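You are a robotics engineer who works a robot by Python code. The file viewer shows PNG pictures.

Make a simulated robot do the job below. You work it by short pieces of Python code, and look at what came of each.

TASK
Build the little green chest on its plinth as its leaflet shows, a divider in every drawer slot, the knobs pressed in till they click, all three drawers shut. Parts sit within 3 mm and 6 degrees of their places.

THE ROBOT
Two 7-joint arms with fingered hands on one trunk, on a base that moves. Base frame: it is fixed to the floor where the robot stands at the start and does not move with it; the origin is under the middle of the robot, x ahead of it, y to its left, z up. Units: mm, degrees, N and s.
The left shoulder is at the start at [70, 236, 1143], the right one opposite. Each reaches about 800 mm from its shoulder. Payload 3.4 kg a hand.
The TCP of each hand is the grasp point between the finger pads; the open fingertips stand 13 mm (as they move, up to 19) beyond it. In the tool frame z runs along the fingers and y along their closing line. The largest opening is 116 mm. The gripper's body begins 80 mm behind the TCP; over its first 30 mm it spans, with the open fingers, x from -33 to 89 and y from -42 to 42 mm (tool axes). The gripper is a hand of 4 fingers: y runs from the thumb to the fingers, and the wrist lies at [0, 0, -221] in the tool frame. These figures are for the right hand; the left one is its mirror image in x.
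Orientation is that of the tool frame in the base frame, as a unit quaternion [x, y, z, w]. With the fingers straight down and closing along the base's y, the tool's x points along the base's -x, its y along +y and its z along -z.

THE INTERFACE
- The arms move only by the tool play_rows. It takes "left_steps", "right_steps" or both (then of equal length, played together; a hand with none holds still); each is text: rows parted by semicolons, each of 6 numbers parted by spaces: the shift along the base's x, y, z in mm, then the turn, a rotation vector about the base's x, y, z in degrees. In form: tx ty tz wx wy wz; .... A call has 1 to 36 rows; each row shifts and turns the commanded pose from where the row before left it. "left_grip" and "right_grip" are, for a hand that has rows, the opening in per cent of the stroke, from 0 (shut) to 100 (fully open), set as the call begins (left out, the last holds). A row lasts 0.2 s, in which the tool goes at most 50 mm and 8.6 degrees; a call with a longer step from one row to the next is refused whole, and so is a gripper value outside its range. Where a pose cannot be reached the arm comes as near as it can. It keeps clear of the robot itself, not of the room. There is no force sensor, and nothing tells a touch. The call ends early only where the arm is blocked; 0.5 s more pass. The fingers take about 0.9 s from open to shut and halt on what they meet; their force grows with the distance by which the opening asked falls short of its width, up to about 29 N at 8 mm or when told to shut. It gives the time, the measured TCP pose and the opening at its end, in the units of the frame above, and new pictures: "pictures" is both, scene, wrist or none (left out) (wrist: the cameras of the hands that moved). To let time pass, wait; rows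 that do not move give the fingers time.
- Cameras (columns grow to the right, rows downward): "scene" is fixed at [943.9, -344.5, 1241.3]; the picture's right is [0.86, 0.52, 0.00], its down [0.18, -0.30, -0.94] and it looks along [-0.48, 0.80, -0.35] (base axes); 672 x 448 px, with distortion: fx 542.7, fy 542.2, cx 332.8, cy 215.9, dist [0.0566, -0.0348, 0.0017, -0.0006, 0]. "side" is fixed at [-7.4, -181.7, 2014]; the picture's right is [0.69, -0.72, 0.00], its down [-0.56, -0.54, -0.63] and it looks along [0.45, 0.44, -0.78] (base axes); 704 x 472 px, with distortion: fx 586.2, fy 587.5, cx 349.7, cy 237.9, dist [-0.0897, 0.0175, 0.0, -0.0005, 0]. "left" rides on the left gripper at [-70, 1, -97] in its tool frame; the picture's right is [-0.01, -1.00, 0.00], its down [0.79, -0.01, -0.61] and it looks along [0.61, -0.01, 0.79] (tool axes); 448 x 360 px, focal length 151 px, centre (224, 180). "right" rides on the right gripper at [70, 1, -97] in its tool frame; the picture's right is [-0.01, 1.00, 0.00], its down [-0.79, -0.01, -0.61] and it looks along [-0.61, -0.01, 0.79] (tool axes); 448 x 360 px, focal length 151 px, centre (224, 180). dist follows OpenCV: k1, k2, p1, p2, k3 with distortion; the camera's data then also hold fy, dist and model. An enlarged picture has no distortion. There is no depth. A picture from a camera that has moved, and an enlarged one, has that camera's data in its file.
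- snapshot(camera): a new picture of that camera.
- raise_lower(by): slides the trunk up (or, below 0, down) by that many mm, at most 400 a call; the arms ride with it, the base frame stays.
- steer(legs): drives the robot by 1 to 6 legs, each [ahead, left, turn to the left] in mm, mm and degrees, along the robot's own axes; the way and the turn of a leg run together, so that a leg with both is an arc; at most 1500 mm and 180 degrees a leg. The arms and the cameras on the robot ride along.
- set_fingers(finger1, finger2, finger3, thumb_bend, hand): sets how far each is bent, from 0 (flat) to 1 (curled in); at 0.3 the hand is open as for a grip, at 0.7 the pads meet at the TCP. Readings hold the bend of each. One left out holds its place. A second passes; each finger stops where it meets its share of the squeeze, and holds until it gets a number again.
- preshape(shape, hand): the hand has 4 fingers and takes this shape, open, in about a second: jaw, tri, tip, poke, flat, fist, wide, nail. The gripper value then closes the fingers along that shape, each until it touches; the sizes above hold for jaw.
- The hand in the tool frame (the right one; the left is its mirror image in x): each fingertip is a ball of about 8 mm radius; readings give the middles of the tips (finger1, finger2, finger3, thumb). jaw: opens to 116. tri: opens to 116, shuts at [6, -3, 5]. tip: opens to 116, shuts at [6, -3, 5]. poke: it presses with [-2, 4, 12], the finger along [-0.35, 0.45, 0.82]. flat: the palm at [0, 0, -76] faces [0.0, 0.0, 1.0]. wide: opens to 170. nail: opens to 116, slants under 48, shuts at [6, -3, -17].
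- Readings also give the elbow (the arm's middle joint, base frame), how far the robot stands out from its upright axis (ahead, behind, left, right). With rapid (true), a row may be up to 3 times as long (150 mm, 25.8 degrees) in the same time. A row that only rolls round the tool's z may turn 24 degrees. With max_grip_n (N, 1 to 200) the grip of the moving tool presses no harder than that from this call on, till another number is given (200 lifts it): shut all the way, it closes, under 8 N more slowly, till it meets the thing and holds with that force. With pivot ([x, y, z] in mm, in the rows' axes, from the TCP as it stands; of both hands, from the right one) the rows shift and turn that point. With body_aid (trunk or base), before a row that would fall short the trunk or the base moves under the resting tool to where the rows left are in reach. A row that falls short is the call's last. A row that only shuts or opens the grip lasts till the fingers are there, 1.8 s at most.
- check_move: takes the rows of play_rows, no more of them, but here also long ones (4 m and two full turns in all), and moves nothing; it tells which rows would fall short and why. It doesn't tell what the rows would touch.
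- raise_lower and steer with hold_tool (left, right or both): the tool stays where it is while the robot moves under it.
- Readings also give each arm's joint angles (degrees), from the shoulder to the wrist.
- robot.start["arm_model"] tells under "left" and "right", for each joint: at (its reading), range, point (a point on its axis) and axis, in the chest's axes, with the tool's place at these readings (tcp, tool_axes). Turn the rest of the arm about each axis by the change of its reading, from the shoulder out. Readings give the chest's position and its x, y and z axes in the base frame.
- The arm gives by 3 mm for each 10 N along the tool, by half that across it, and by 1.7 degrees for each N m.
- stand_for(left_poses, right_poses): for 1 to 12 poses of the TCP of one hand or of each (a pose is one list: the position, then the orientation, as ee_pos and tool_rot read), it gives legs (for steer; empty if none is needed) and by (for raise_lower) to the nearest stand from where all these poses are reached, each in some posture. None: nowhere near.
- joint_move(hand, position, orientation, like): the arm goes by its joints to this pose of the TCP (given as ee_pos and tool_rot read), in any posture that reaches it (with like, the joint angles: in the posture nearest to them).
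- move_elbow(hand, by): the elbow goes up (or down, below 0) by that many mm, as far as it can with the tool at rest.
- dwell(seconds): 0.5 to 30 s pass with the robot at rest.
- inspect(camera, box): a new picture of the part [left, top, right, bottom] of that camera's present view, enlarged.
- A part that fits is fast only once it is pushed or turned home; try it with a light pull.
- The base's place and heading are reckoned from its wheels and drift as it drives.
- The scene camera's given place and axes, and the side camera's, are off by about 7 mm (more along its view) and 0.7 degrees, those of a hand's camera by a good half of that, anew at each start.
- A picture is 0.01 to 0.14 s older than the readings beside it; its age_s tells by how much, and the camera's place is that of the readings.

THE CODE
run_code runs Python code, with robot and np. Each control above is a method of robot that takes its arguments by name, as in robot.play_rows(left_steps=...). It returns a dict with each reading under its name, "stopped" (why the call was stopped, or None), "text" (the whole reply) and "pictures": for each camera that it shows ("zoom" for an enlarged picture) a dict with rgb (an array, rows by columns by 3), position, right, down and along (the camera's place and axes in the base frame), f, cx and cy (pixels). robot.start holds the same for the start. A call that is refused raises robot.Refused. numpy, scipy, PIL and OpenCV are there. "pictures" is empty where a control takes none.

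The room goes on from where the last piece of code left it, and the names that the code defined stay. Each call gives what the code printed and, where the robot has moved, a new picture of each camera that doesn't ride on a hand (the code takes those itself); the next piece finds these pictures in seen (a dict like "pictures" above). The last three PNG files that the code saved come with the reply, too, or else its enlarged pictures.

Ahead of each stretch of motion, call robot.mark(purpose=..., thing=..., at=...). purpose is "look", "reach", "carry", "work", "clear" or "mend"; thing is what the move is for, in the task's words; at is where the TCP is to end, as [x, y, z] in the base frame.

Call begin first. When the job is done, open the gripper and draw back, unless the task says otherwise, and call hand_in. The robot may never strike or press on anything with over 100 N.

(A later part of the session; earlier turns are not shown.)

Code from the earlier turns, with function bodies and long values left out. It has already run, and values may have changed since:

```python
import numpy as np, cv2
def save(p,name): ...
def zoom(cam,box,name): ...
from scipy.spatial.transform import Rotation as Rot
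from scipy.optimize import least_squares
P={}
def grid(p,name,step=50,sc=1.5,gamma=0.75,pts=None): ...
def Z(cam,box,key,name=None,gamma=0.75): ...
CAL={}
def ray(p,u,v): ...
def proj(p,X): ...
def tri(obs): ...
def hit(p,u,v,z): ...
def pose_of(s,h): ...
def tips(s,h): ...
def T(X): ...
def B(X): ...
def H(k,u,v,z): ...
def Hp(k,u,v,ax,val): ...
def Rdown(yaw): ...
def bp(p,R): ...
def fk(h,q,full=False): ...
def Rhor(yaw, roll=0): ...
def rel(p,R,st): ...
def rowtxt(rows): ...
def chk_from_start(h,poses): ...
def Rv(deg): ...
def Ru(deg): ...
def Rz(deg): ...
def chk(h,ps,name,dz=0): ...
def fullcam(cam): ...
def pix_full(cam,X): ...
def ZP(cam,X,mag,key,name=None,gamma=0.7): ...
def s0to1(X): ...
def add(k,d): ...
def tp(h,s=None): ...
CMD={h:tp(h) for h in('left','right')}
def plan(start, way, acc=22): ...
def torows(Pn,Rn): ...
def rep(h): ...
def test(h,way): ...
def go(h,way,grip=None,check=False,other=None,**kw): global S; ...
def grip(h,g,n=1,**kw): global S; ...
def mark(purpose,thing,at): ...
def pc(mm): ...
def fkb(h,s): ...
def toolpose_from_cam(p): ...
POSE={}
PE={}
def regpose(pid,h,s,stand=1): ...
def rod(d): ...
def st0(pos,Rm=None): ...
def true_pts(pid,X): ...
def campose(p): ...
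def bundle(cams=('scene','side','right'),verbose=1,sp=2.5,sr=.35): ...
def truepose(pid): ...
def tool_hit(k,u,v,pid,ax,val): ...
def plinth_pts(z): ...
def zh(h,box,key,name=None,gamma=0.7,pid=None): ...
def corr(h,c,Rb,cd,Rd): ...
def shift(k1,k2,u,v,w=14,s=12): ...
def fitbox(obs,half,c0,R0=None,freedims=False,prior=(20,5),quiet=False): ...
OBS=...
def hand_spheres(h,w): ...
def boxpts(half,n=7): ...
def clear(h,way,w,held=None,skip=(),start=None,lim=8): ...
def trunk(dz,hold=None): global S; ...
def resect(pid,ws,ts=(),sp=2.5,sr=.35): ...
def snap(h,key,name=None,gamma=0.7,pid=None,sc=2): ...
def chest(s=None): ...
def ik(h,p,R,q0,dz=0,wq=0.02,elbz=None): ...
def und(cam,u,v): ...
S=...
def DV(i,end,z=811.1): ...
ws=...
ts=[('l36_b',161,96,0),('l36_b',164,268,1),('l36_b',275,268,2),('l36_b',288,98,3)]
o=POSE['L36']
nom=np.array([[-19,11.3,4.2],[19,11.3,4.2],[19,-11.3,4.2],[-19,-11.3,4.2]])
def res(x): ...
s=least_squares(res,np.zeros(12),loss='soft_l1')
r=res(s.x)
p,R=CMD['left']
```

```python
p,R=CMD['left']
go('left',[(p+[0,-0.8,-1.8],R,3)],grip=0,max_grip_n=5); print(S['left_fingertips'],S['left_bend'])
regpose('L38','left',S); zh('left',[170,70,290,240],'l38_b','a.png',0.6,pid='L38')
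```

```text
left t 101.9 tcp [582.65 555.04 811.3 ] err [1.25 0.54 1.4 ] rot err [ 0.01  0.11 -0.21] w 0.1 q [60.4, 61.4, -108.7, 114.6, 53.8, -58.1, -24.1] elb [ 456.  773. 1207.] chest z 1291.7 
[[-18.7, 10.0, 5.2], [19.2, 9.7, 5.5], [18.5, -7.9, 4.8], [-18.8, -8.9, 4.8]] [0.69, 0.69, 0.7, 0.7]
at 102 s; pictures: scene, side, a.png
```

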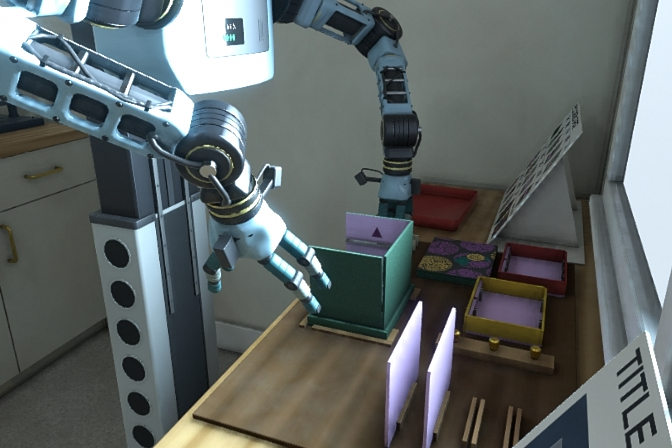

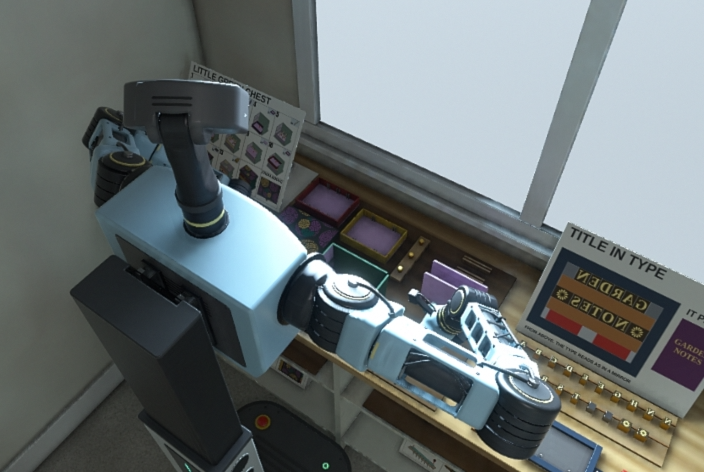

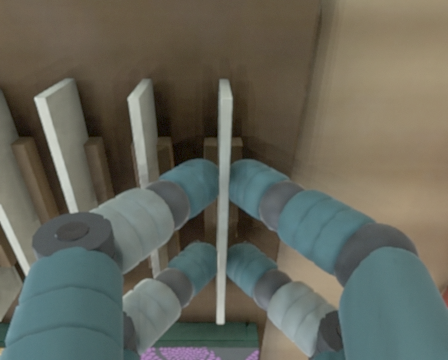

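```python
OBS.pop('dv6'); OBS['sideR']=([551.7,179,792],[667.4,190,924.6])
p,R=CMD['left']; RL=Rdown(180.25)
way=[(p+[0,0,16],R,8,4),(p+[0,-5,70],R,40,30),([600,420,965],RL,48,40),([611,270,965],RL,48,20),([611.3,242.5,953],RL,25)]
clear('left',way,0,held=(np.array([583.3,554.85,798.8]),Rot.identity(),(50,1.6,12.3)),lim=12)
mark('carry','divider',[613,242,832])
ok=go('left',way,check=True); print(S['left_fingertips'],S['left_bend'])
regpose('L39','left',S); zh('left',[150,40,298,240],'l39_a','a.png',0.5,pid='L39'); ZP('scene',B([612,242,935]),6,'s39_a','b.png',0.6)
```

```text
12 rows; close: ['hand-mat 10.1 @0%', 'hand-dv5 0.9 @0%', 'held-mat 0.0 @0%', 'held-table 6.5 @0%', 'held-back 6.2 @100%']
left t 105.6 tcp [610.66 243.41 951.  ] err [-0.64  0.91 -2.  ] rot err [ 0.12  0.11 -0.26] w 0.1 q [72.1, 6.1, -95.3, 96.7, 71.4, -85.2, 1.8] elb [ 591.  550. 1208.] chest z 1294.5 
[[-19.6, 7.8, 5.5], [20.0, 8.4, 5.4], [18.5, -7.2, 3.9], [-18.8, -6.7, 5.2]] [0.7, 0.7, 0.7, 0.7]
at 106 s; pictures: scene, side, a.png, b.png
```

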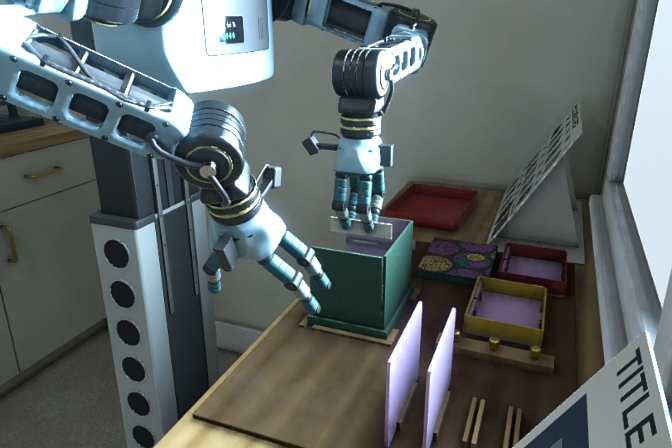

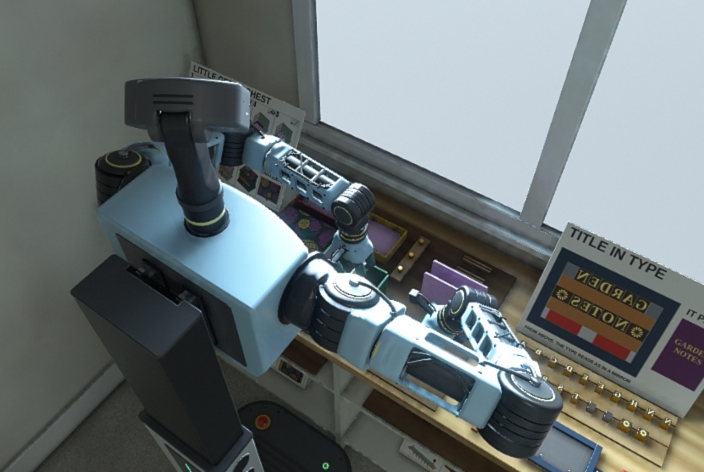

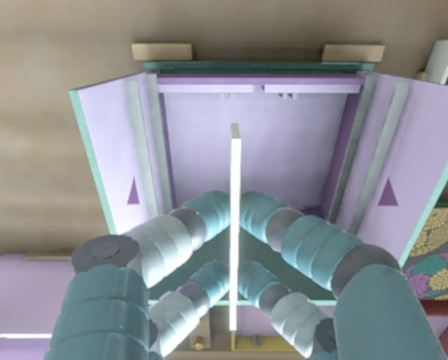

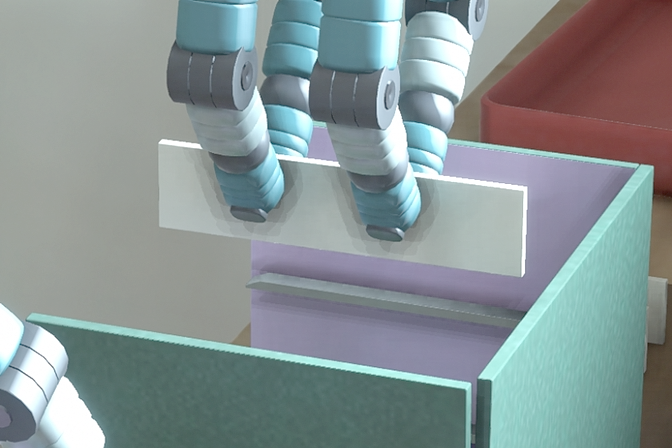

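```python
zh('left',[185,65,305,125],'l39_b','a.png',1.0,pid='L39'); zh('left',[210,100,255,135],'l39_c','b.png',1.3,pid='L39')
resect('L39',[('l39_a',144,62,B([547.5,178.6,803.65])),('l39_a',373,62,B([547.5,347.3,803.65])),('l39_a',69,92,B([552,179,924.5]))],[('s39_a',252,196,0),('s39_a',388,213,1)])
DH=np.array([50,1.55,12.3])
cdv,Rdv,_=fitbox([('s39_a',159,143,(-1,-1,1)),('s39_a',160,226,(-1,-1,-1)),('s39_a',524,188,(1,-1,1)),('s39_a',522,276,(1,-1,-1)),('l39_a',236,139,(-1,0,1)),('l39_a',234,124,(-1,0,-1)),('l39_a',232.5,330,(1,0,1))],DH,[612,243,940],freedims=True)
print(truepose('L39')[0])
```

```text
L39 [-0.44 -1.31 -1.66 -0.03 -0.4  -0.27] [[-2.2, 0.4], [0.7, 0.6], [0.2, -0.3], [-1.0, -1.0], [1.9, 0.4]]
centre [612.37 242.82 940.13] rot [ 0.04 -0.4   0.58] dims [99.99  2.51 23.87] res [[0, 0], [0, 0], [0, 1], [0, 0], [0, 0], [0, -1], [0, 1]]
[610.23 242.1  949.34]
at 106 s; pictures: a.png, b.png
```

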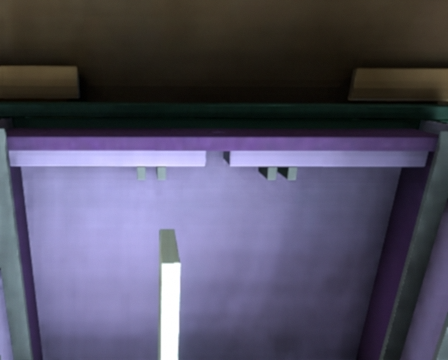

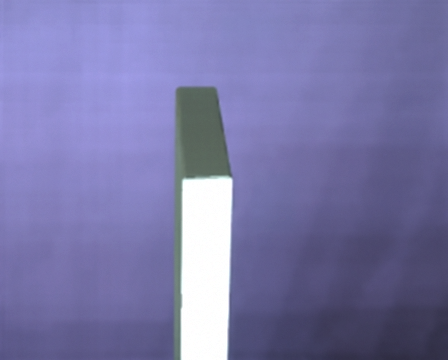

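```python
a=H('l39_b',151.5,167,827); b=H('l39_b',281.5,167,827); print(a,b,H('l39_b',22,166,830),H('l39_b',400,167,830),H('l39_b',12,137,833.7),H('l39_b',432,138,833.7),H('l39_b',12,150,833.7))
e1,e2=H('l39_b',22,166,830),H('l39_b',400,167,830); yawd=np.degrees(np.arctan2(-(e2-e1)[0],(e2-e1)[1])); print('yaw',yawd)
f1,f2=H('l39_b',0,103,803.65),H('l39_b',447,104,803.65); print('plinth',f1,f2)
```

```text
[563.88 240.36 827.  ] [563.84 283.95 827.  ] [563.27 197.53 830.  ] [563.45 322.52 830.  ] [554.87 196.12 833.7 ] [555.03 329.03 833.7 ] [558.39 195.62 833.7 ]
yaw -0.08360568048133359
plinth [547.2  187.33 803.65] [547.35 344.09 803.65]
at 106 s; pictures: none, as the robot has not moved
```

```python
p,R=corr('left',cdv,Rdv,[614.0,240.3,848.0],Rz(-0.08)); print(p)
p0,R0=CMD['left']
ok=go('left',[([p[0],p[1],920],R,30,5),(p+[0,0,15],R,30,0),(p,R,8)]); print(S['left_fingertips'])
regpose('L40','left',S); zh('left',[180,40,300,130],'l40_a','a.png',1.0,pid='L40'); zh('left',[208,68,258,118],'l40_b','b.png',1.0,pid='L40'); zh('left',[190,190,280,250],'l40_c','c.png',0.8,pid='L40')
```

```text
[613.01 240.   860.88]
left t 107.2 tcp [615.11 240.86 859.2 ] err [ 2.1   0.86 -1.68] rot err [-0.06 -0.16 -0.05] w 0.1 q [64.9, 2.8, -102.5, 85.0, 65.6, -75.3, -2.6] elb [ 576.  535. 1168.] chest z 1292.5 
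[[-19.6, 7.8, 5.5], [20.0, 8.4, 5.4], [18.5, -7.2, 3.9], [-18.8, -6.7, 5.2]]
at 107 s; pictures: scene, side, a.png, b.png, c.png
```

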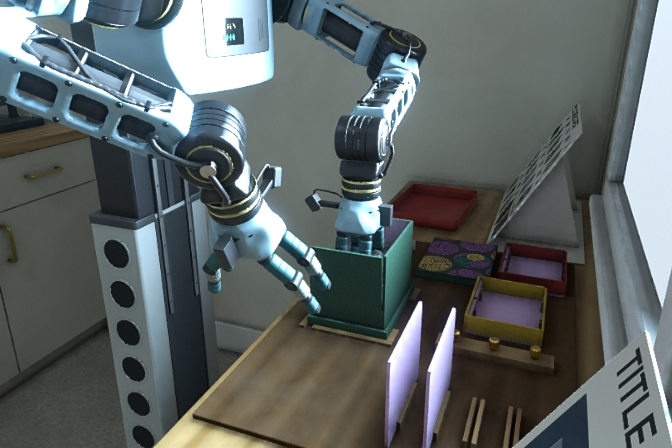

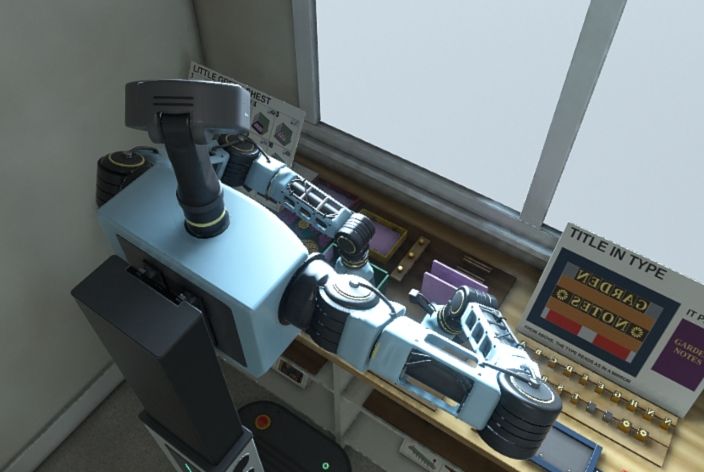

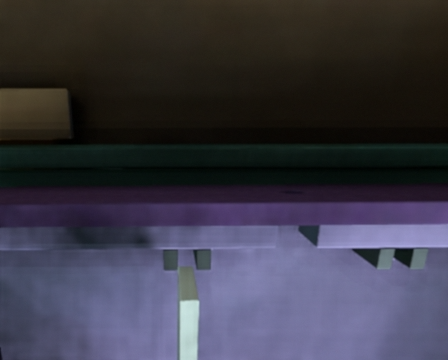

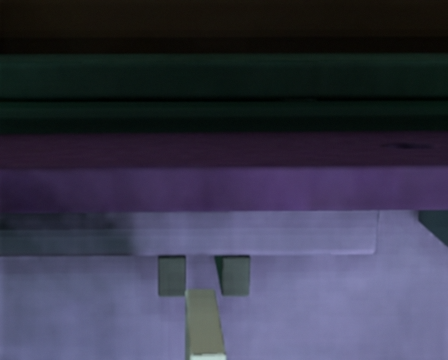

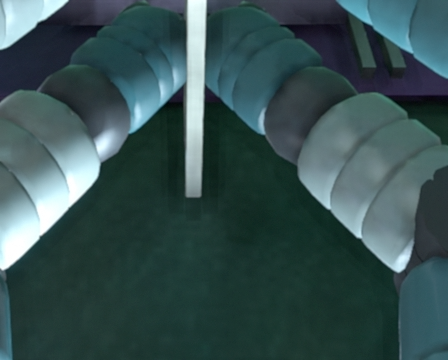

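```python
def dvm(pid,bf,tf,tr,sc,e1,e2,zpost,zb_tool=21.2,zbias=-1.7):
    PE[pid]=np.array([0,0,zbias,0,0,0.]); zt=truepose(pid)[0][2]; zb=zt-zb_tool
    BF=H(*bf,zb); TF=H(*tf,zb+24); TR=H(*tr,zb+24); SC=H(*sc,zpost); E1=H(*e1,zpost+3); E2=H(*e2,zpost+3)
    yd=np.degrees(np.arctan2(-(E2-E1)[0],(E2-E1)[1])); yv=np.degrees(np.arctan2((TR-TF)[1],(TR-TF)[0]))
    gap=BF[0]-np.interp(BF[1],[E1[1],E2[1]],[E1[0],E2[0]]); lat=BF[1]-SC[1]; rear=lat+100*np.radians(yv-yd)
    print('bottom z %.1f (%.1f over posts) gap u %.2f lat front %.2f rear %.2f yaw %.2f tilt %.1f len %.1f pitch %.2f'%(zb,zb-zpost,gap,lat,rear,yv-yd,np.degrees(np.arctan2(BF[1]-TF[1],24)),np.linalg.norm(TR-TF),TF[0]-BF[0]))
    return gap,lat,rear,yv-yd,zb
m=dvm('L40',('l40_b',200,290),('l40_b',207,355),('l40_c',194,197),('l40_b',204,256),('l40_a',0,249),('l40_a',447,248),827)
print(H('l40_a',187,249,827),H('l40_a',402,249,827))
```

```text
bottom z 836.3 (9.3 over posts) gap u 2.18 lat front -0.68 rear 0.08 yaw 0.44 tilt 0.3 len 101.2 pitch 0.32
[564.01 242.22 827.  ] [564.11 286.79 827.  ]
at 107 s; pictures: none, as the robot has not moved
```

```python
def nudge(h,d,rot=(0,0,0),v=3,then=None):
    p,R=CMD[h]; R2=Rot.from_rotvec(np.radians(rot))*R; w=[(p+d,R2,v,0.3)]
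    if then is not None: w.append((p+d+np.array(then),R2,v))
    return go(h,w)
def dvpics(pid,g=1.0):
    regpose(pid,'left',S); k=pid.lower(); zh('left',[180,40,300,130],k+'_a','a.png',g,pid=pid); zh('left',[208,68,258,118],k+'_b','b.png',g,pid=pid)
nudge('left',[-1.7,0.3,-1.2],(0,0.3,-0.44),then=[0,0,-3.5])
dvpics('L41')
```

```text
left t 108.0 tcp [611.71 241.12 855.7 ] err [ 0.39  0.81 -0.48] rot err [-0.23  0.24 -0.07] w 0.1 q [64.4, 2.8, -102.6, 84.6, 65.8, -74.9, -3.6] elb [ 575.  532. 1168.] chest z 1292.5
at 108 s; pictures: scene, side, a.png, b.png
```

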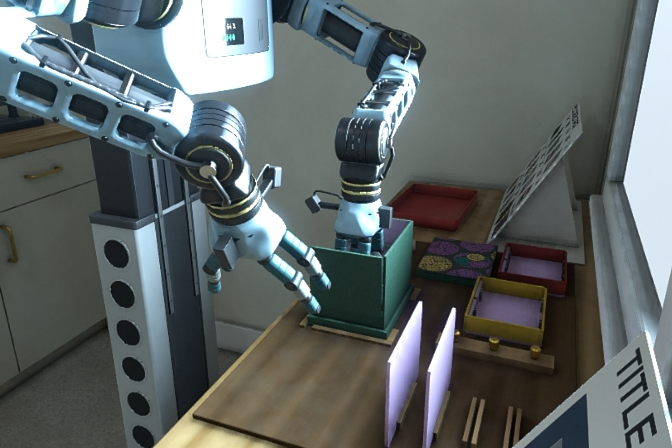

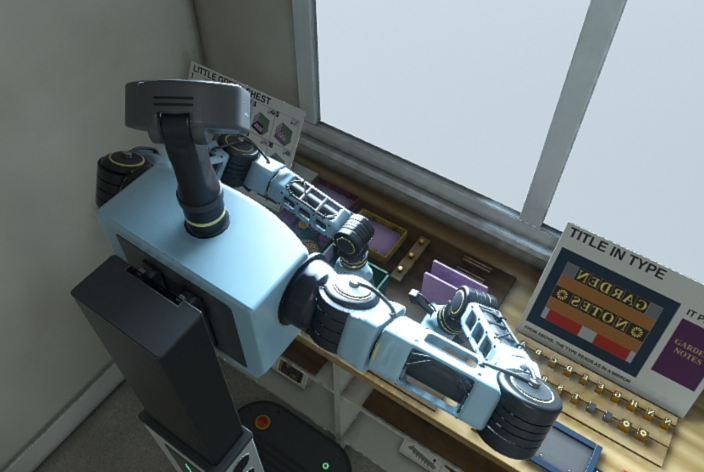

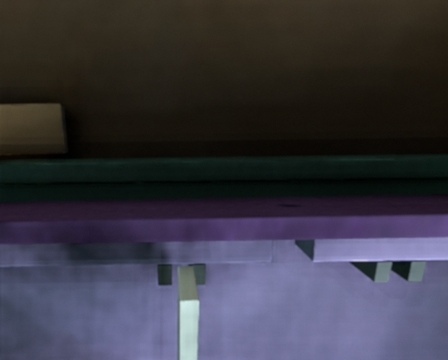

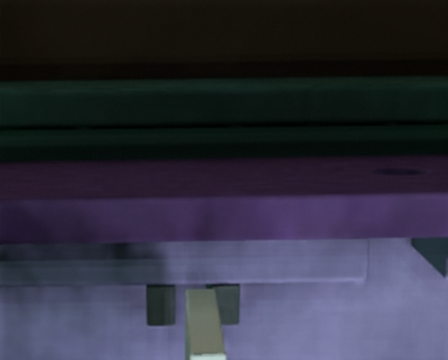

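```python
def edge_line(k,p1,p2,w=4,sign=0):
    """subpixel straight edge near the segment p1-p2"""
    from scipy.ndimage import map_coordinates,gaussian_filter
    g=gaussian_filter(np.log(P[k]['rgb'].astype(float)+12),(0.8,0.8,0)); p1=np.array(p1,float);p2=np.array(p2,float); L=np.linalg.norm(p2-p1); d=(p2-p1)/L; n=np.array([-d[1],d[0]])
    ts=np.arange(2,L-2,2.); os=np.arange(-w-1,w+1.01,.25); X=p1+ts[:,None,None]*d+os[None,:,None]*n
    v=np.stack([map_coordinates(g[...,c],[X[...,1],X[...,0]],order=1,mode='nearest') for c in range(3)],-1); gr=np.gradient(v,axis=1)
    m=np.linalg.norm(gr,axis=2) if sign==0 else np.maximum(sign*gr.sum(2),0)
    best=None
    for a in np.arange(-w,w+.01,.25):
        for b in np.arange(-w,w+.01,.25):
            o=a+(b-a)*ts/L; s=np.sqrt(m[np.arange(len(ts)),np.clip(np.round((o+w+1)/.25).astype(int),0,len(os)-1)]).mean()
            if best is None or s>best[0]: best=(s,a,b)
    return p1+best[1]*n,p2+best[2]*n
a,b=edge_line('l41_a',(0,244),(447,238)); print(a,b)
zh('left',[190,190,280,250],'l41_c','c.png',0.8,pid='L41')
m=dvm('L41',('l41_b',200,290),('l41_b',207,355),('l41_c',194,197),('l41_b',193.3,285),('l41_a',a[0],a[1]+22.7),('l41_a',b[0],b[1]+22.7),827)
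```

```text
[  0. 244.] [446.98 236.75]
bottom z 832.8 (5.8 over posts) gap u 0.06 lat front 0.54 rear -0.07 yaw -0.35 tilt 0.2 len 98.7 pitch 0.45
at 108 s; pictures: c.png
```

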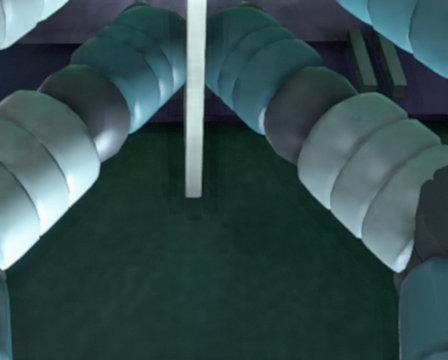

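```python
MNT={}
for h in('left','right'):
    ps=[];rs=[]
    for k,p in P.items():
        if p['cam']==h and p.get('pid') in POSE:
            o=POSE[p['pid']]; Rm=Rot.from_matrix(np.array([p['right'],p['down'],p['along']]).T); ps.append(o['R'].inv().apply(p['position']-o['p'])); rs.append((o['R'].inv()*Rm).as_quat())
    MNT[h]=(np.mean(ps,0),Rot.from_quat(rs).mean()); print(h,MNT[h][0],np.std(ps,0),np.degrees(np.std((Rot.from_quat(rs)*MNT[h][1].inv()).as_rotvec(),0)))
def zh(h,box,key,name=None,gamma=0.7,pid=None):
    p=Z(h,box,key,name,gamma); p['pid']=pid
    if pid in POSE:
        o=POSE[pid]; Rm=(o['R']*MNT[h][1]).as_matrix(); p['position']=o['p']+o['R'].apply(MNT[h][0]); p['right'],p['down'],p['along']=Rm.T
    return p
nudge('left',[0.5,-0.35,-1.0],(0,0,0.25),then=[0,0,-4])
dvpics('L42')
```

```text
left [-71.16   1.83 -97.61] [0.86 0.8  1.01] [0.08 0.08 0.09]
right [ 69.68   1.15 -98.19] [0.79 1.17 0.93] [0.1  0.13 0.08]
left t 108.8 tcp [611.72 240.61 850.7 ] err [-0.09  0.66 -0.48] rot err [-0.    0.22  0.14] w 0.1 q [63.8, 2.5, -102.8, 83.5, 65.4, -74.4, -3.6] elb [ 571.  532. 1167.] chest z 1292.5
at 109 s; pictures: scene, side, a.png, b.png
```

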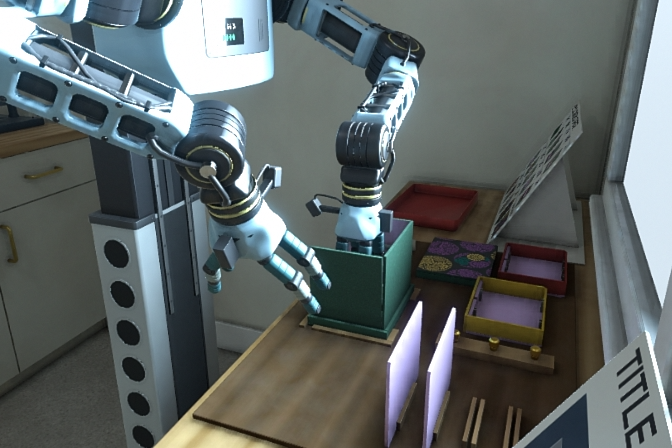

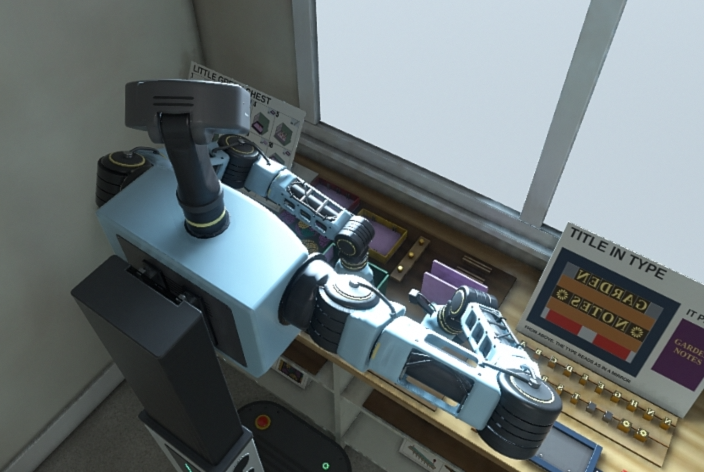

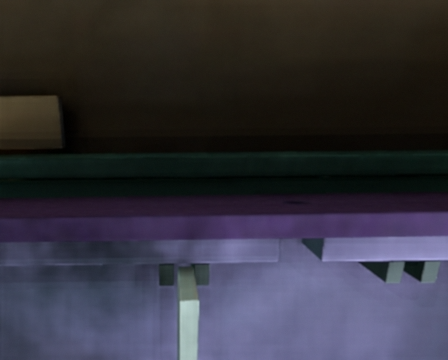

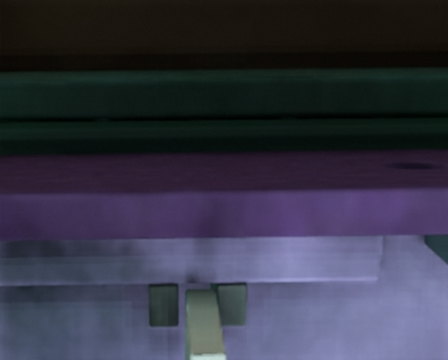

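```python
nudge('left',[0.1,-0.1,-8],v=4)
dvpics('L43'); zh('left',[190,190,280,250],'l43_c','c.png',0.8,pid='L43')
```

```text
left t 109.8 tcp [613.3  239.74 843.2 ] err [ 1.39 -0.11  0.02] rot err [-0.    0.22  0.14] w 0.1 q [63.0, 2.0, -103.3, 82.1, 64.9, -73.6, -4.0] elb [ 571.  530. 1161.] chest z 1292.5
at 110 s; pictures: scene, side, a.png, b.png, c.png
```

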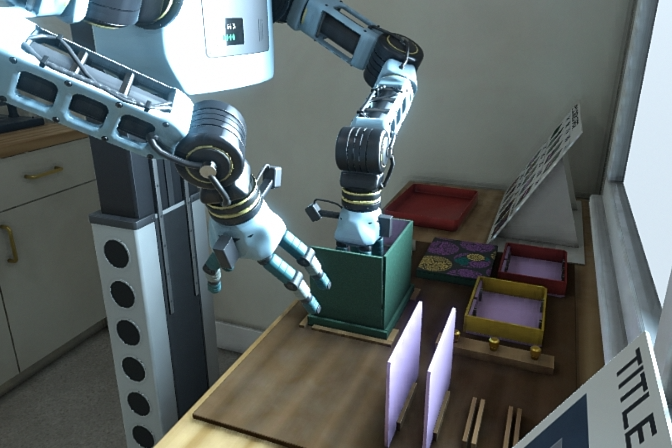

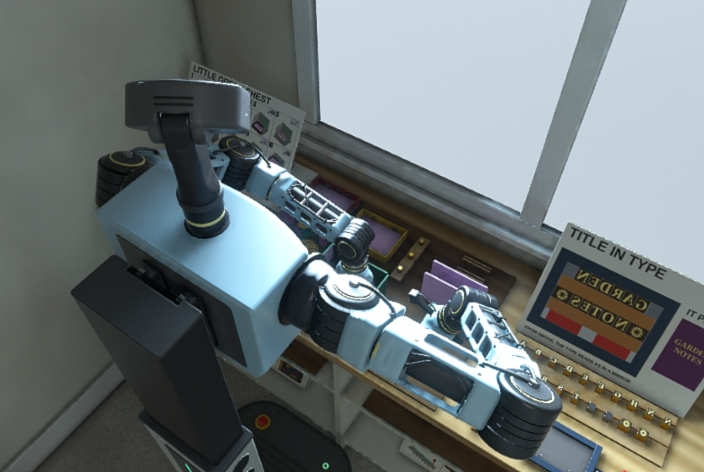

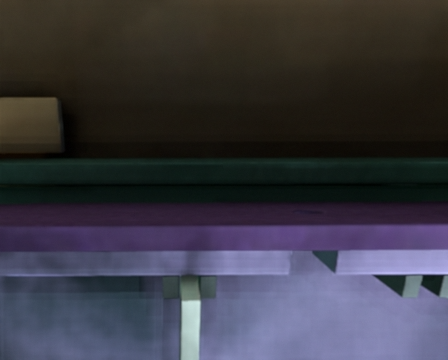

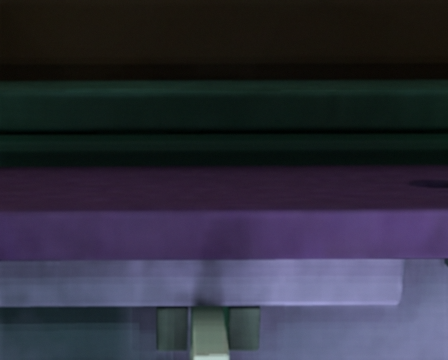

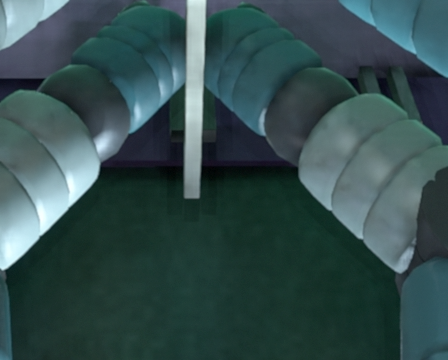

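```python
nudge('left',[0,0,-12.8],v=5)
dvpics('L44'); 
mark('clear','divider',[612,242,950])
grip('left',pc(7))
zh('left',[150,60,298,260],'l44_c','c.png',0.8,pid='L44')
```

```text
left t 110.9 tcp [611.75 241.41 831.4 ] err [-0.16  1.56  1.02] rot err [-0.01  0.11  0.14] w 0.1 q [61.7, 1.4, -103.9, 80.1, 64.1, -72.3, -4.7] elb [ 569.  527. 1156.] chest z 1294.1 
left t 111.9 tcp [612.56 239.56 829.8 ] err [ 0.65 -0.29 -0.58] rot err [-0.    0.22  0.14] w 7.0 q [61.6, 1.4, -104.0, 79.8, 64.1, -72.2, -4.9] elb [ 569.  524. 1155.] chest z 1294.0 
tips [[-19.3, 11.2, 4.5], [18.5, 11.1, 5.4], [18.2, -10.9, 4.0], [-18.8, -11.0, 5.3]] bend [0.68, 0.68, 0.68, 0.68]
at 112 s; pictures: scene, side, a.png, b.png, c.png
```

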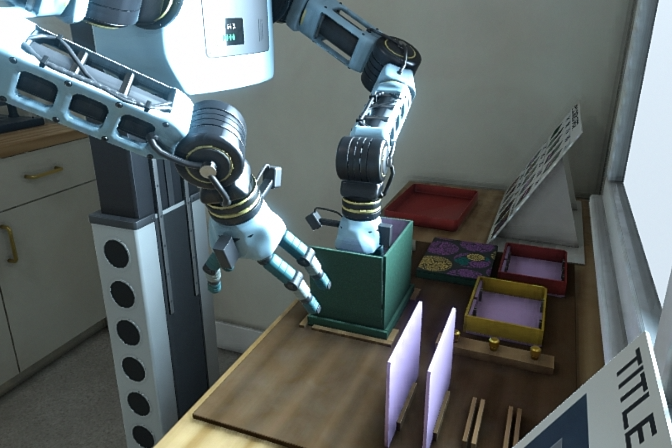

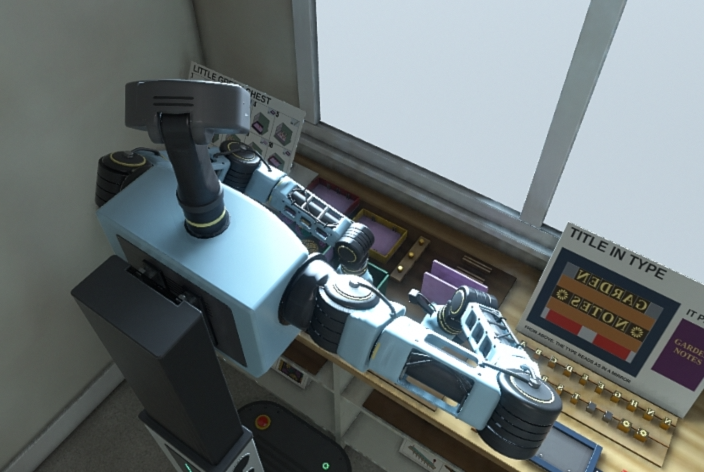

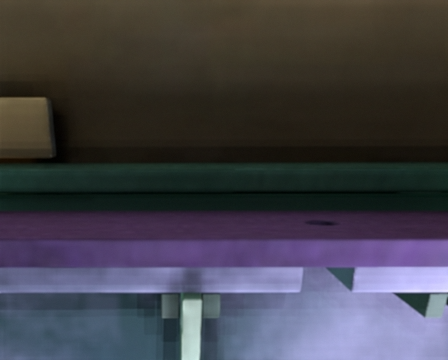

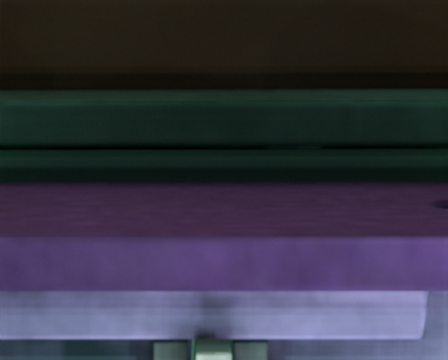

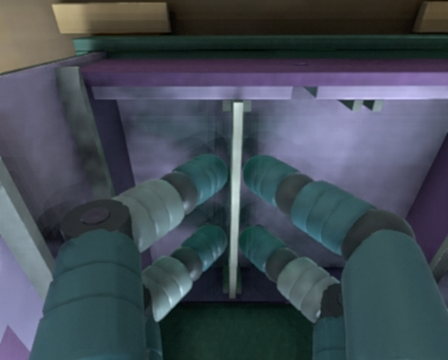

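```python
p,R=CMD['left']; RP=Rdown(180.2)
way=[(p+[0,1.5,8],R,6,3),(p+[0,8,22],R,15,8),([608,255,962],RL,45,15),([590,440,955],RP,48,40),([583,528.6,870],RP,48,20),([583,528.6,827],RP,20)]
clear('left',way,7,lim=10)
mark('reach','divider',[583,528.6,810])
ok=go('left',way,check=True)
regpose('L45','left',S); zh('left',[170,70,290,240],'l45_a','a.png',0.6,pid='L45'); ZP('scene',B([610,263,900]),4,'s45_a','b.png',0.7)
```

```text
15 rows; close: ['hand-back 8.9 @0%', 'hand-purple -16.9 @0%', 'hand-dv4 8.1 @100%', 'hand-dv5 5.9 @100%', 'hand-sideR -2.7 @0%', 'hand-runR1 8.3 @0%', 'hand-runR2 -8.7 @6%']
left t 115.5 tcp [582.94 530.77 826.4 ] err [-0.06  2.17 -0.6 ] rot err [ 0.02  0.23 -0.21] w 7.4 q [64.2, 58.7, -110.5, 117.2, 54.9, -60.8, -20.0] elb [ 472.  767. 1209.] chest z 1291.4
at 115 s; pictures: scene, side, a.png, b.png
```

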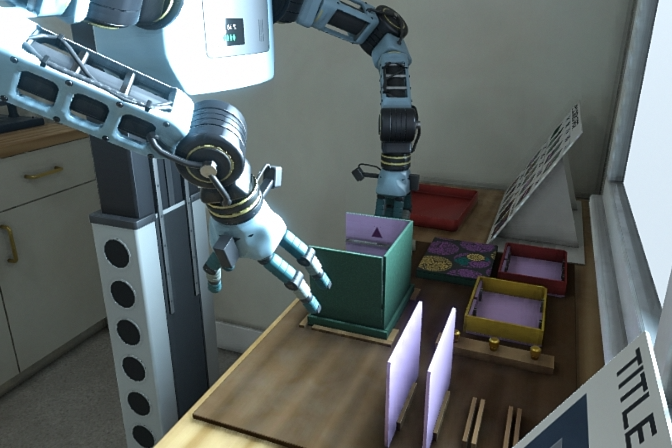

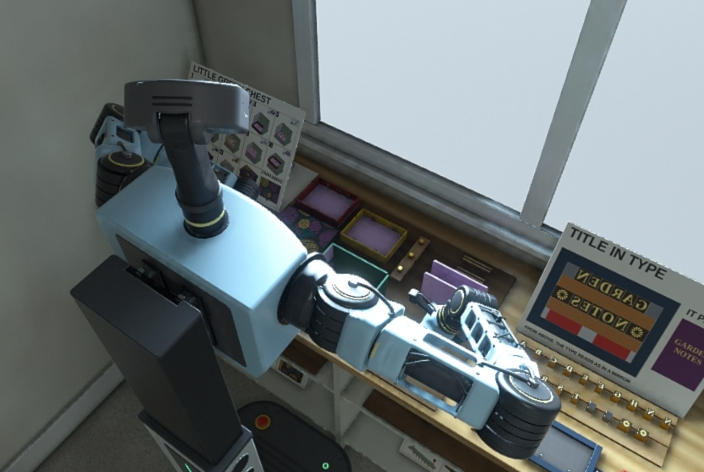

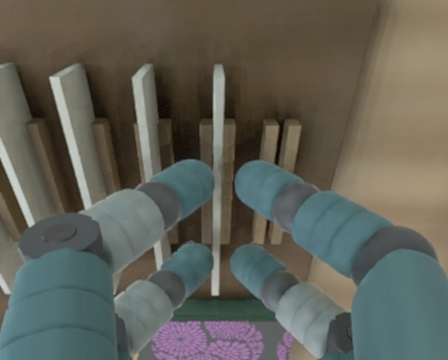

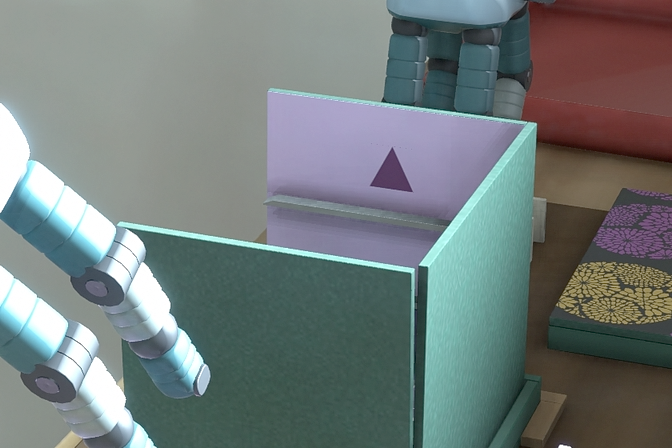

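```python
p,R=CMD['left']
go('left',[(p+[0,-2.2,-5],R,5,2),(p+[0,-2.2,-17],R,6)])
grip('left',0,n=2,max_grip_n=5)
regpose('L46','left',S); zh('left',[170,70,290,240],'l46_a','a.png',0.6,pid='L46')
```

```text
left t 116.8 tcp [583.47 528.46 810.8 ] err [0.47 2.06 0.8 ] rot err [ 0.02  0.23 -0.1 ] w 7.4 q [62.2, 56.5, -110.8, 114.2, 53.5, -59.1, -19.3] elb [ 477.  759. 1200.] chest z 1291.4 
left t 118.3 tcp [583.09 528.01 810.9 ] err [0.09 1.61 0.9 ] rot err [ 0.02  0.23 -0.21] w 0.9 q [62.2, 56.5, -110.7, 114.3, 53.4, -59.2, -19.1] elb [ 477.  759. 1200.] chest z 1291.4 
tips [[-19.2, 7.6, 4.1], [18.8, 7.2, 4.1], [19.4, -7.7, 4.7], [-18.9, -8.1, 4.4]] bend [0.7, 0.7, 0.7, 0.71]
at 118 s; pictures: scene, side, a.png
```

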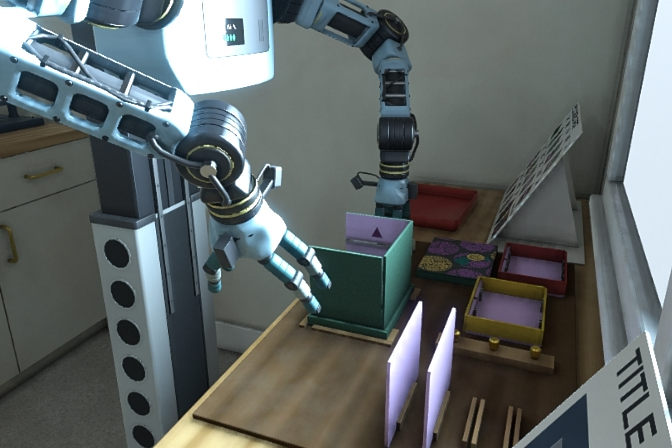

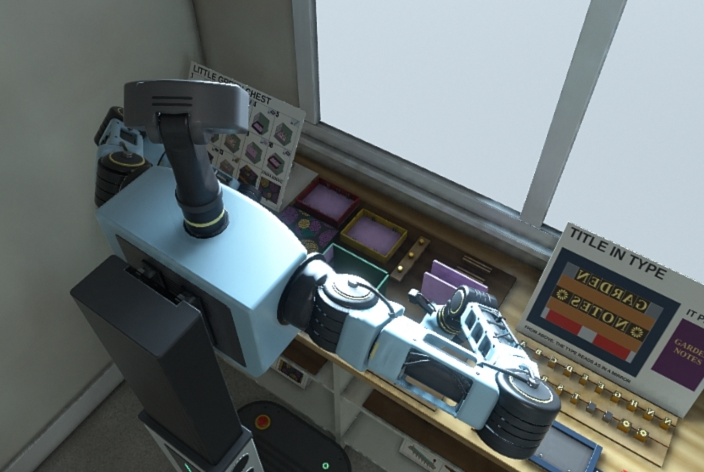

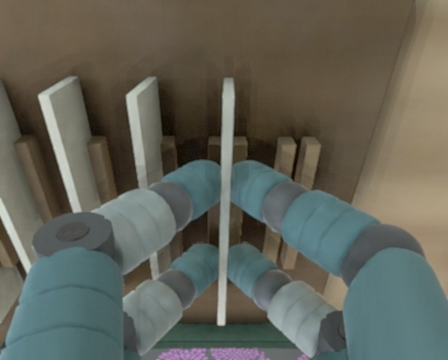

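```python
OBS.pop('dv5')
p,R=CMD['left']; RD=Ru(2)*Rv(0.6)*Rdown(179.5)
way=[(p+[0,0,16],R,8,4),(p+[0,-5,70],R,40,30),([600,420,965],RD,48,40),([611,290,965],RD,48,15),([612.3,279,930],RD,40,10),([612.3,281.5,880],RD,30,5),([612.3,282.3,861],RD,10)]
clear('left',way,0,held=(np.array([583.3,528.8,798.8]),Rot.identity(),(50,1.6,12.3)),lim=8)
mark('carry','divider',[613,283,832])
ok=go('left',way,check=True); print(S['left_fingertips'])
dvpics('L47'); zh('left',[190,190,280,250],'l47_c','c.png',0.8,pid='L47')
```

```text
15 rows; close: ['hand-sideL 5.3 @100%', 'hand-dv4 -1.1 @0%', 'held-mat 0.0 @0%', 'held-table 6.5 @0%', 'held-back 4.1 @80%', 'held-purple 3.3 @100%']
left t 121.8 tcp [613.71 280.61 860.9 ] err [ 1.41 -1.69 -0.1 ] rot err [0.02 0.15 0.02] w 0.9 q [65.5, 9.3, -103.1, 91.3, 64.9, -76.8, -2.7] elb [ 575.  561. 1174.] chest z 1295.0 
[[-19.2, 7.6, 4.1], [18.8, 7.2, 4.1], [19.4, -7.7, 4.7], [-19.3, -7.1, 4.4]]
at 122 s; pictures: scene, side, a.png, b.png, c.png
```

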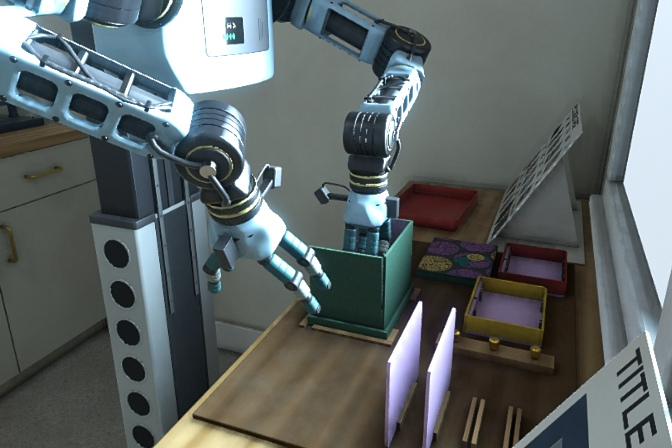

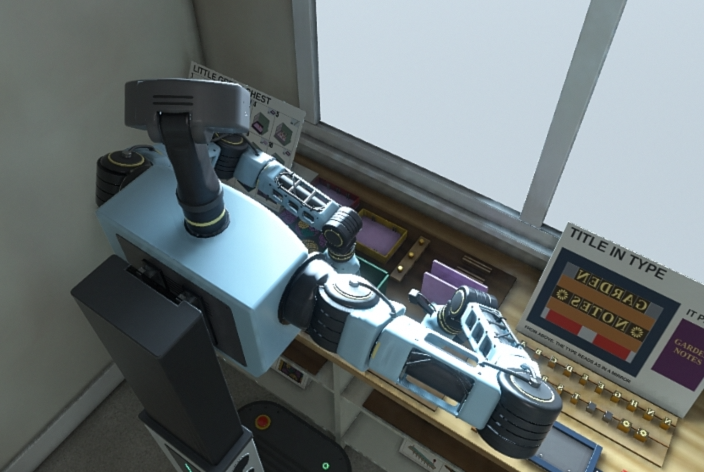

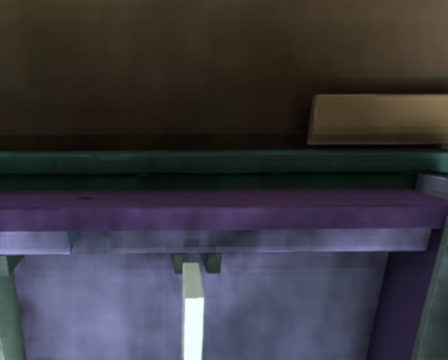

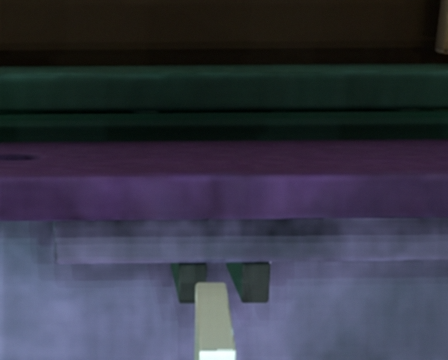

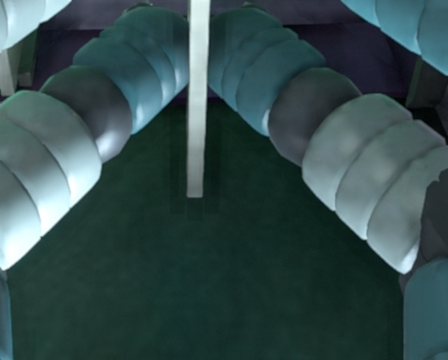

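```python
def dvauto(pid,bf,tf,tr,sc,e1,e2,zpost,**kw):
    k=pid.lower(); a,b=edge_line(k+'_a',e1,e2,w=3)
    # shift the front wall's edge onto the liner's edge through the slot point
    pa,pb=P[k+'_a'],P[k+'_b']; s=np.array([(sc[0]-pb['cx'])/pb['f']*pa['f']+pa['cx'],(sc[1]-pb['cy'])/pb['f']*pa['f']+pa['cy']])
    dy=s[1]-np.interp(s[0],[a[0],b[0]],[a[1],b[1]]); print(a,b,end=' ')
    return dvm(pid,(k+'_b',*bf),(k+'_b',*tf),(k+'_c',*tr),(k+'_b',*sc),(k+'_a',a[0],a[1]+dy),(k+'_a',b[0],b[1]+dy),zpost,**kw)
m=dvauto('L47',(210,283),(217,351),(195,197),(224.5,263),(0,231),(425,228),827)
```

```text
[  0.01 231.75] [425.  227.5] bottom z 838.0 (11.0 over posts) gap u 0.45 lat front -2.38 rear -2.38 yaw 0.00 tilt 2.8 len 99.2 pitch 0.74
at 122 s; pictures: none, as the robot has not moved
```

```python
nudge('left',[0.1,2.5,-2],then=[0,0,-6.5],v=4)
dvpics('L48'); zh('left',[190,190,280,250],'l48_c',None,0.8,pid='L48')
```

```text
left t 122.8 tcp [611.22 284.56 852.6 ] err [-1.18 -0.24  0.1 ] rot err [0.12 0.02 0.02] w 1.0 q [64.7, 9.5, -103.6, 90.7, 64.3, -76.0, -3.0] elb [ 575.  566. 1170.] chest z 1295.0
at 123 s; pictures: scene, side, a.png, b.png
```

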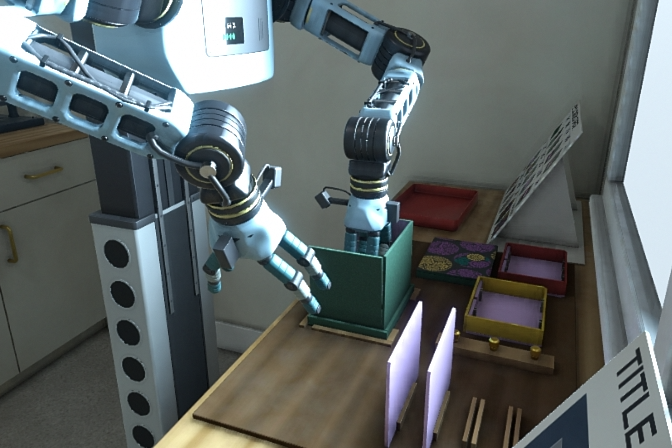

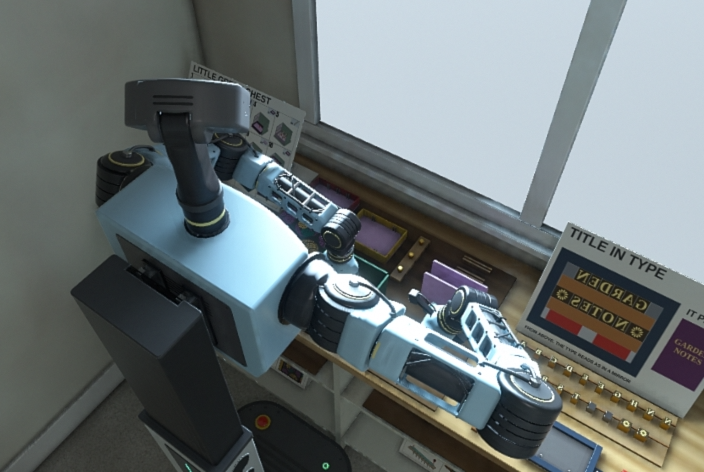

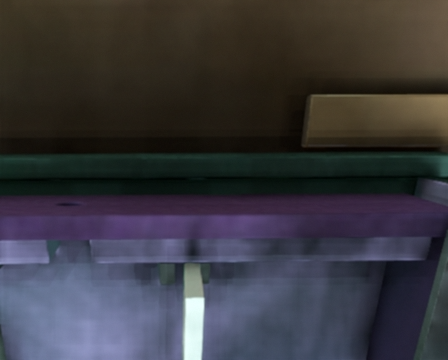

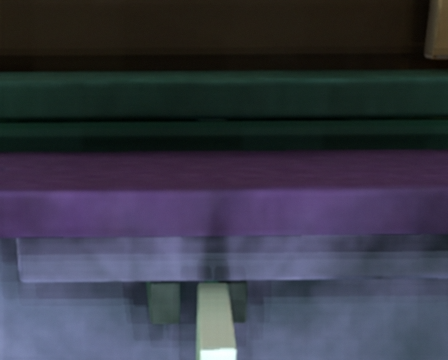

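```python
m=dvauto('L48',(213,283),(218,349),(195,197),(199,282),(0,240),(425,237),827)
nudge('left',[0.55-m[0],-m[1],-0.7],(0,0,-m[3]*0.7),v=2)
dvpics('L49'); zh('left',[190,190,280,250],'l49_c',None,0.8,pid='L49')
```

```text
[ -0.   239.75] [425.   236.75] bottom z 829.7 (2.7 over posts) gap u 0.16 lat front 1.21 rear 1.50 yaw 0.16 tilt 3.4 len 99.5 pitch 0.52
left t 123.3 tcp [613.33 283.81 851.2 ] err [ 0.53  0.23 -0.6 ] rot err [0.12 0.02 0.14] w 1.0 q [64.5, 9.3, -103.6, 90.2, 64.2, -75.8, -3.3] elb [ 571.  561. 1171.] chest z 1295.0
at 123 s; pictures: scene, side, a.png, b.png
```

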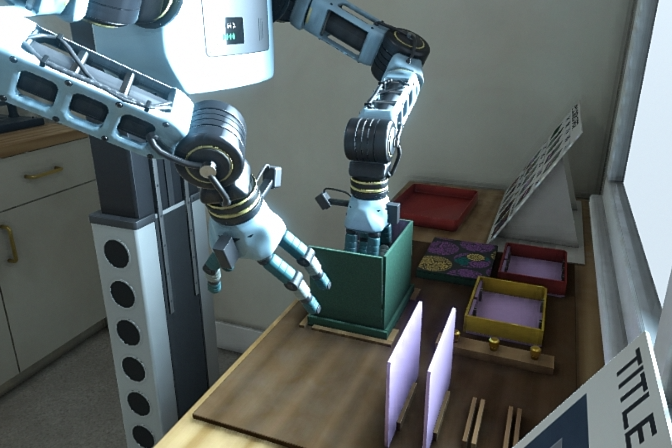

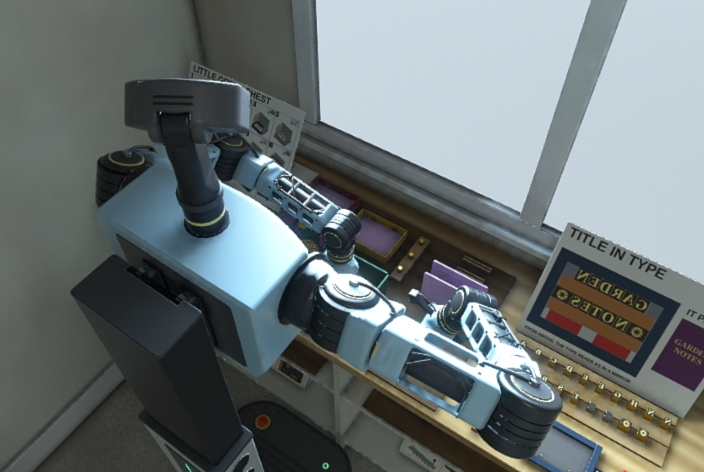

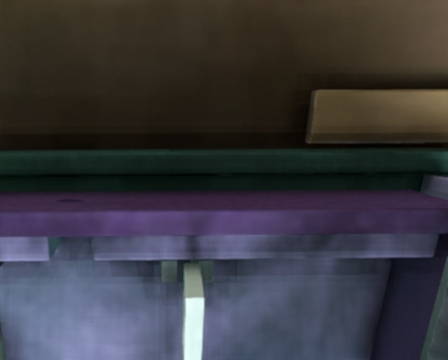

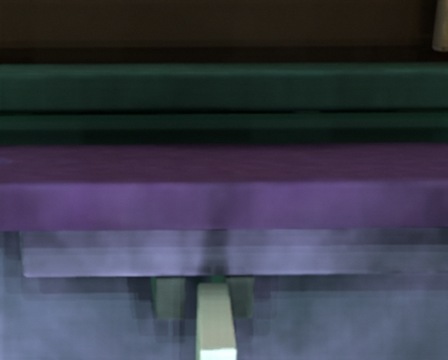

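```python
nudge('left',[0,-0.85,0],v=1.5,then=[0,0,-0.3])
dvpics('L50')
```

```text
left t 123.8 tcp [613.66 282.75 849.1 ] err [ 0.87  0.01 -2.4 ] rot err [0.02 0.15 0.03] w 1.0 q [64.5, 9.0, -103.7, 89.9, 64.2, -75.7, -3.3] elb [ 573.  562. 1170.] chest z 1295.0
at 124 s; pictures: scene, side, a.png, b.png
```

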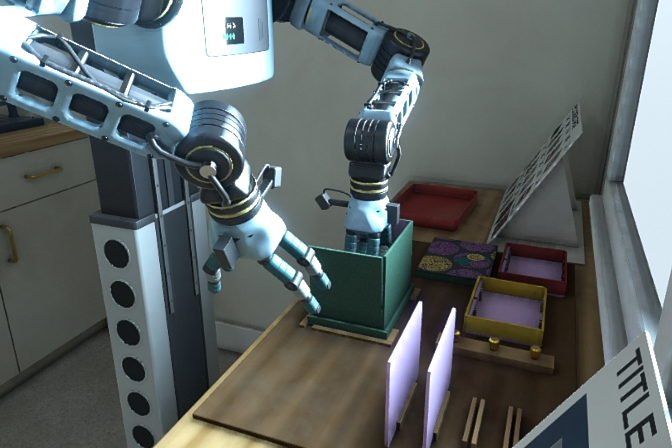

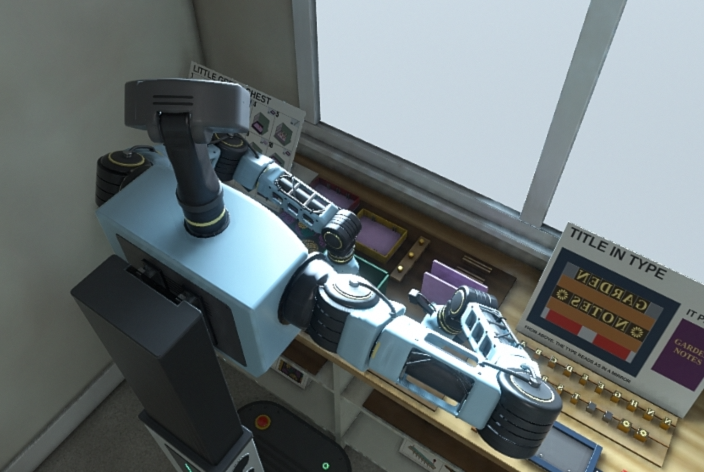

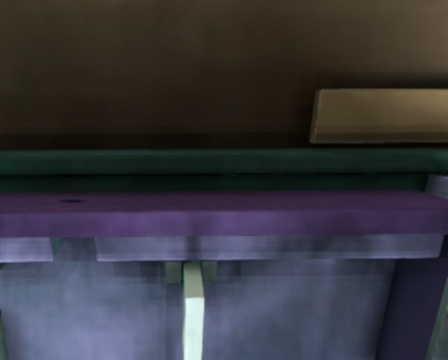

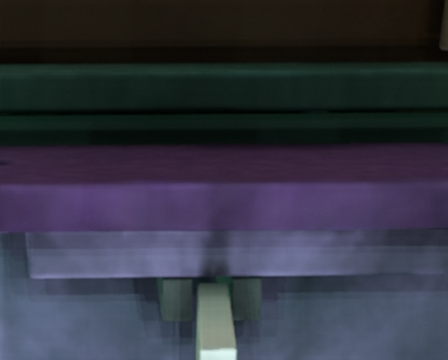

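```python
nudge('left',[0,0.1,-9],v=4)
regpose('L51','left',S); zh('left',[150,60,298,260],'l51_a','a.png',0.8,pid='L51'); zh('left',[190,190,280,250],'l51_c','c.png',0.8,pid='L51')
```

```text
left t 124.8 tcp [613.12 282.53 840.7 ] err [ 0.32 -0.3  -1.8 ] rot err [0.01 0.03 0.02] w 1.0 q [63.7, 8.6, -104.1, 88.5, 63.6, -75.0, -3.6] elb [ 574.  557. 1167.] chest z 1295.1
at 125 s; pictures: scene, side, a.png, c.png
```

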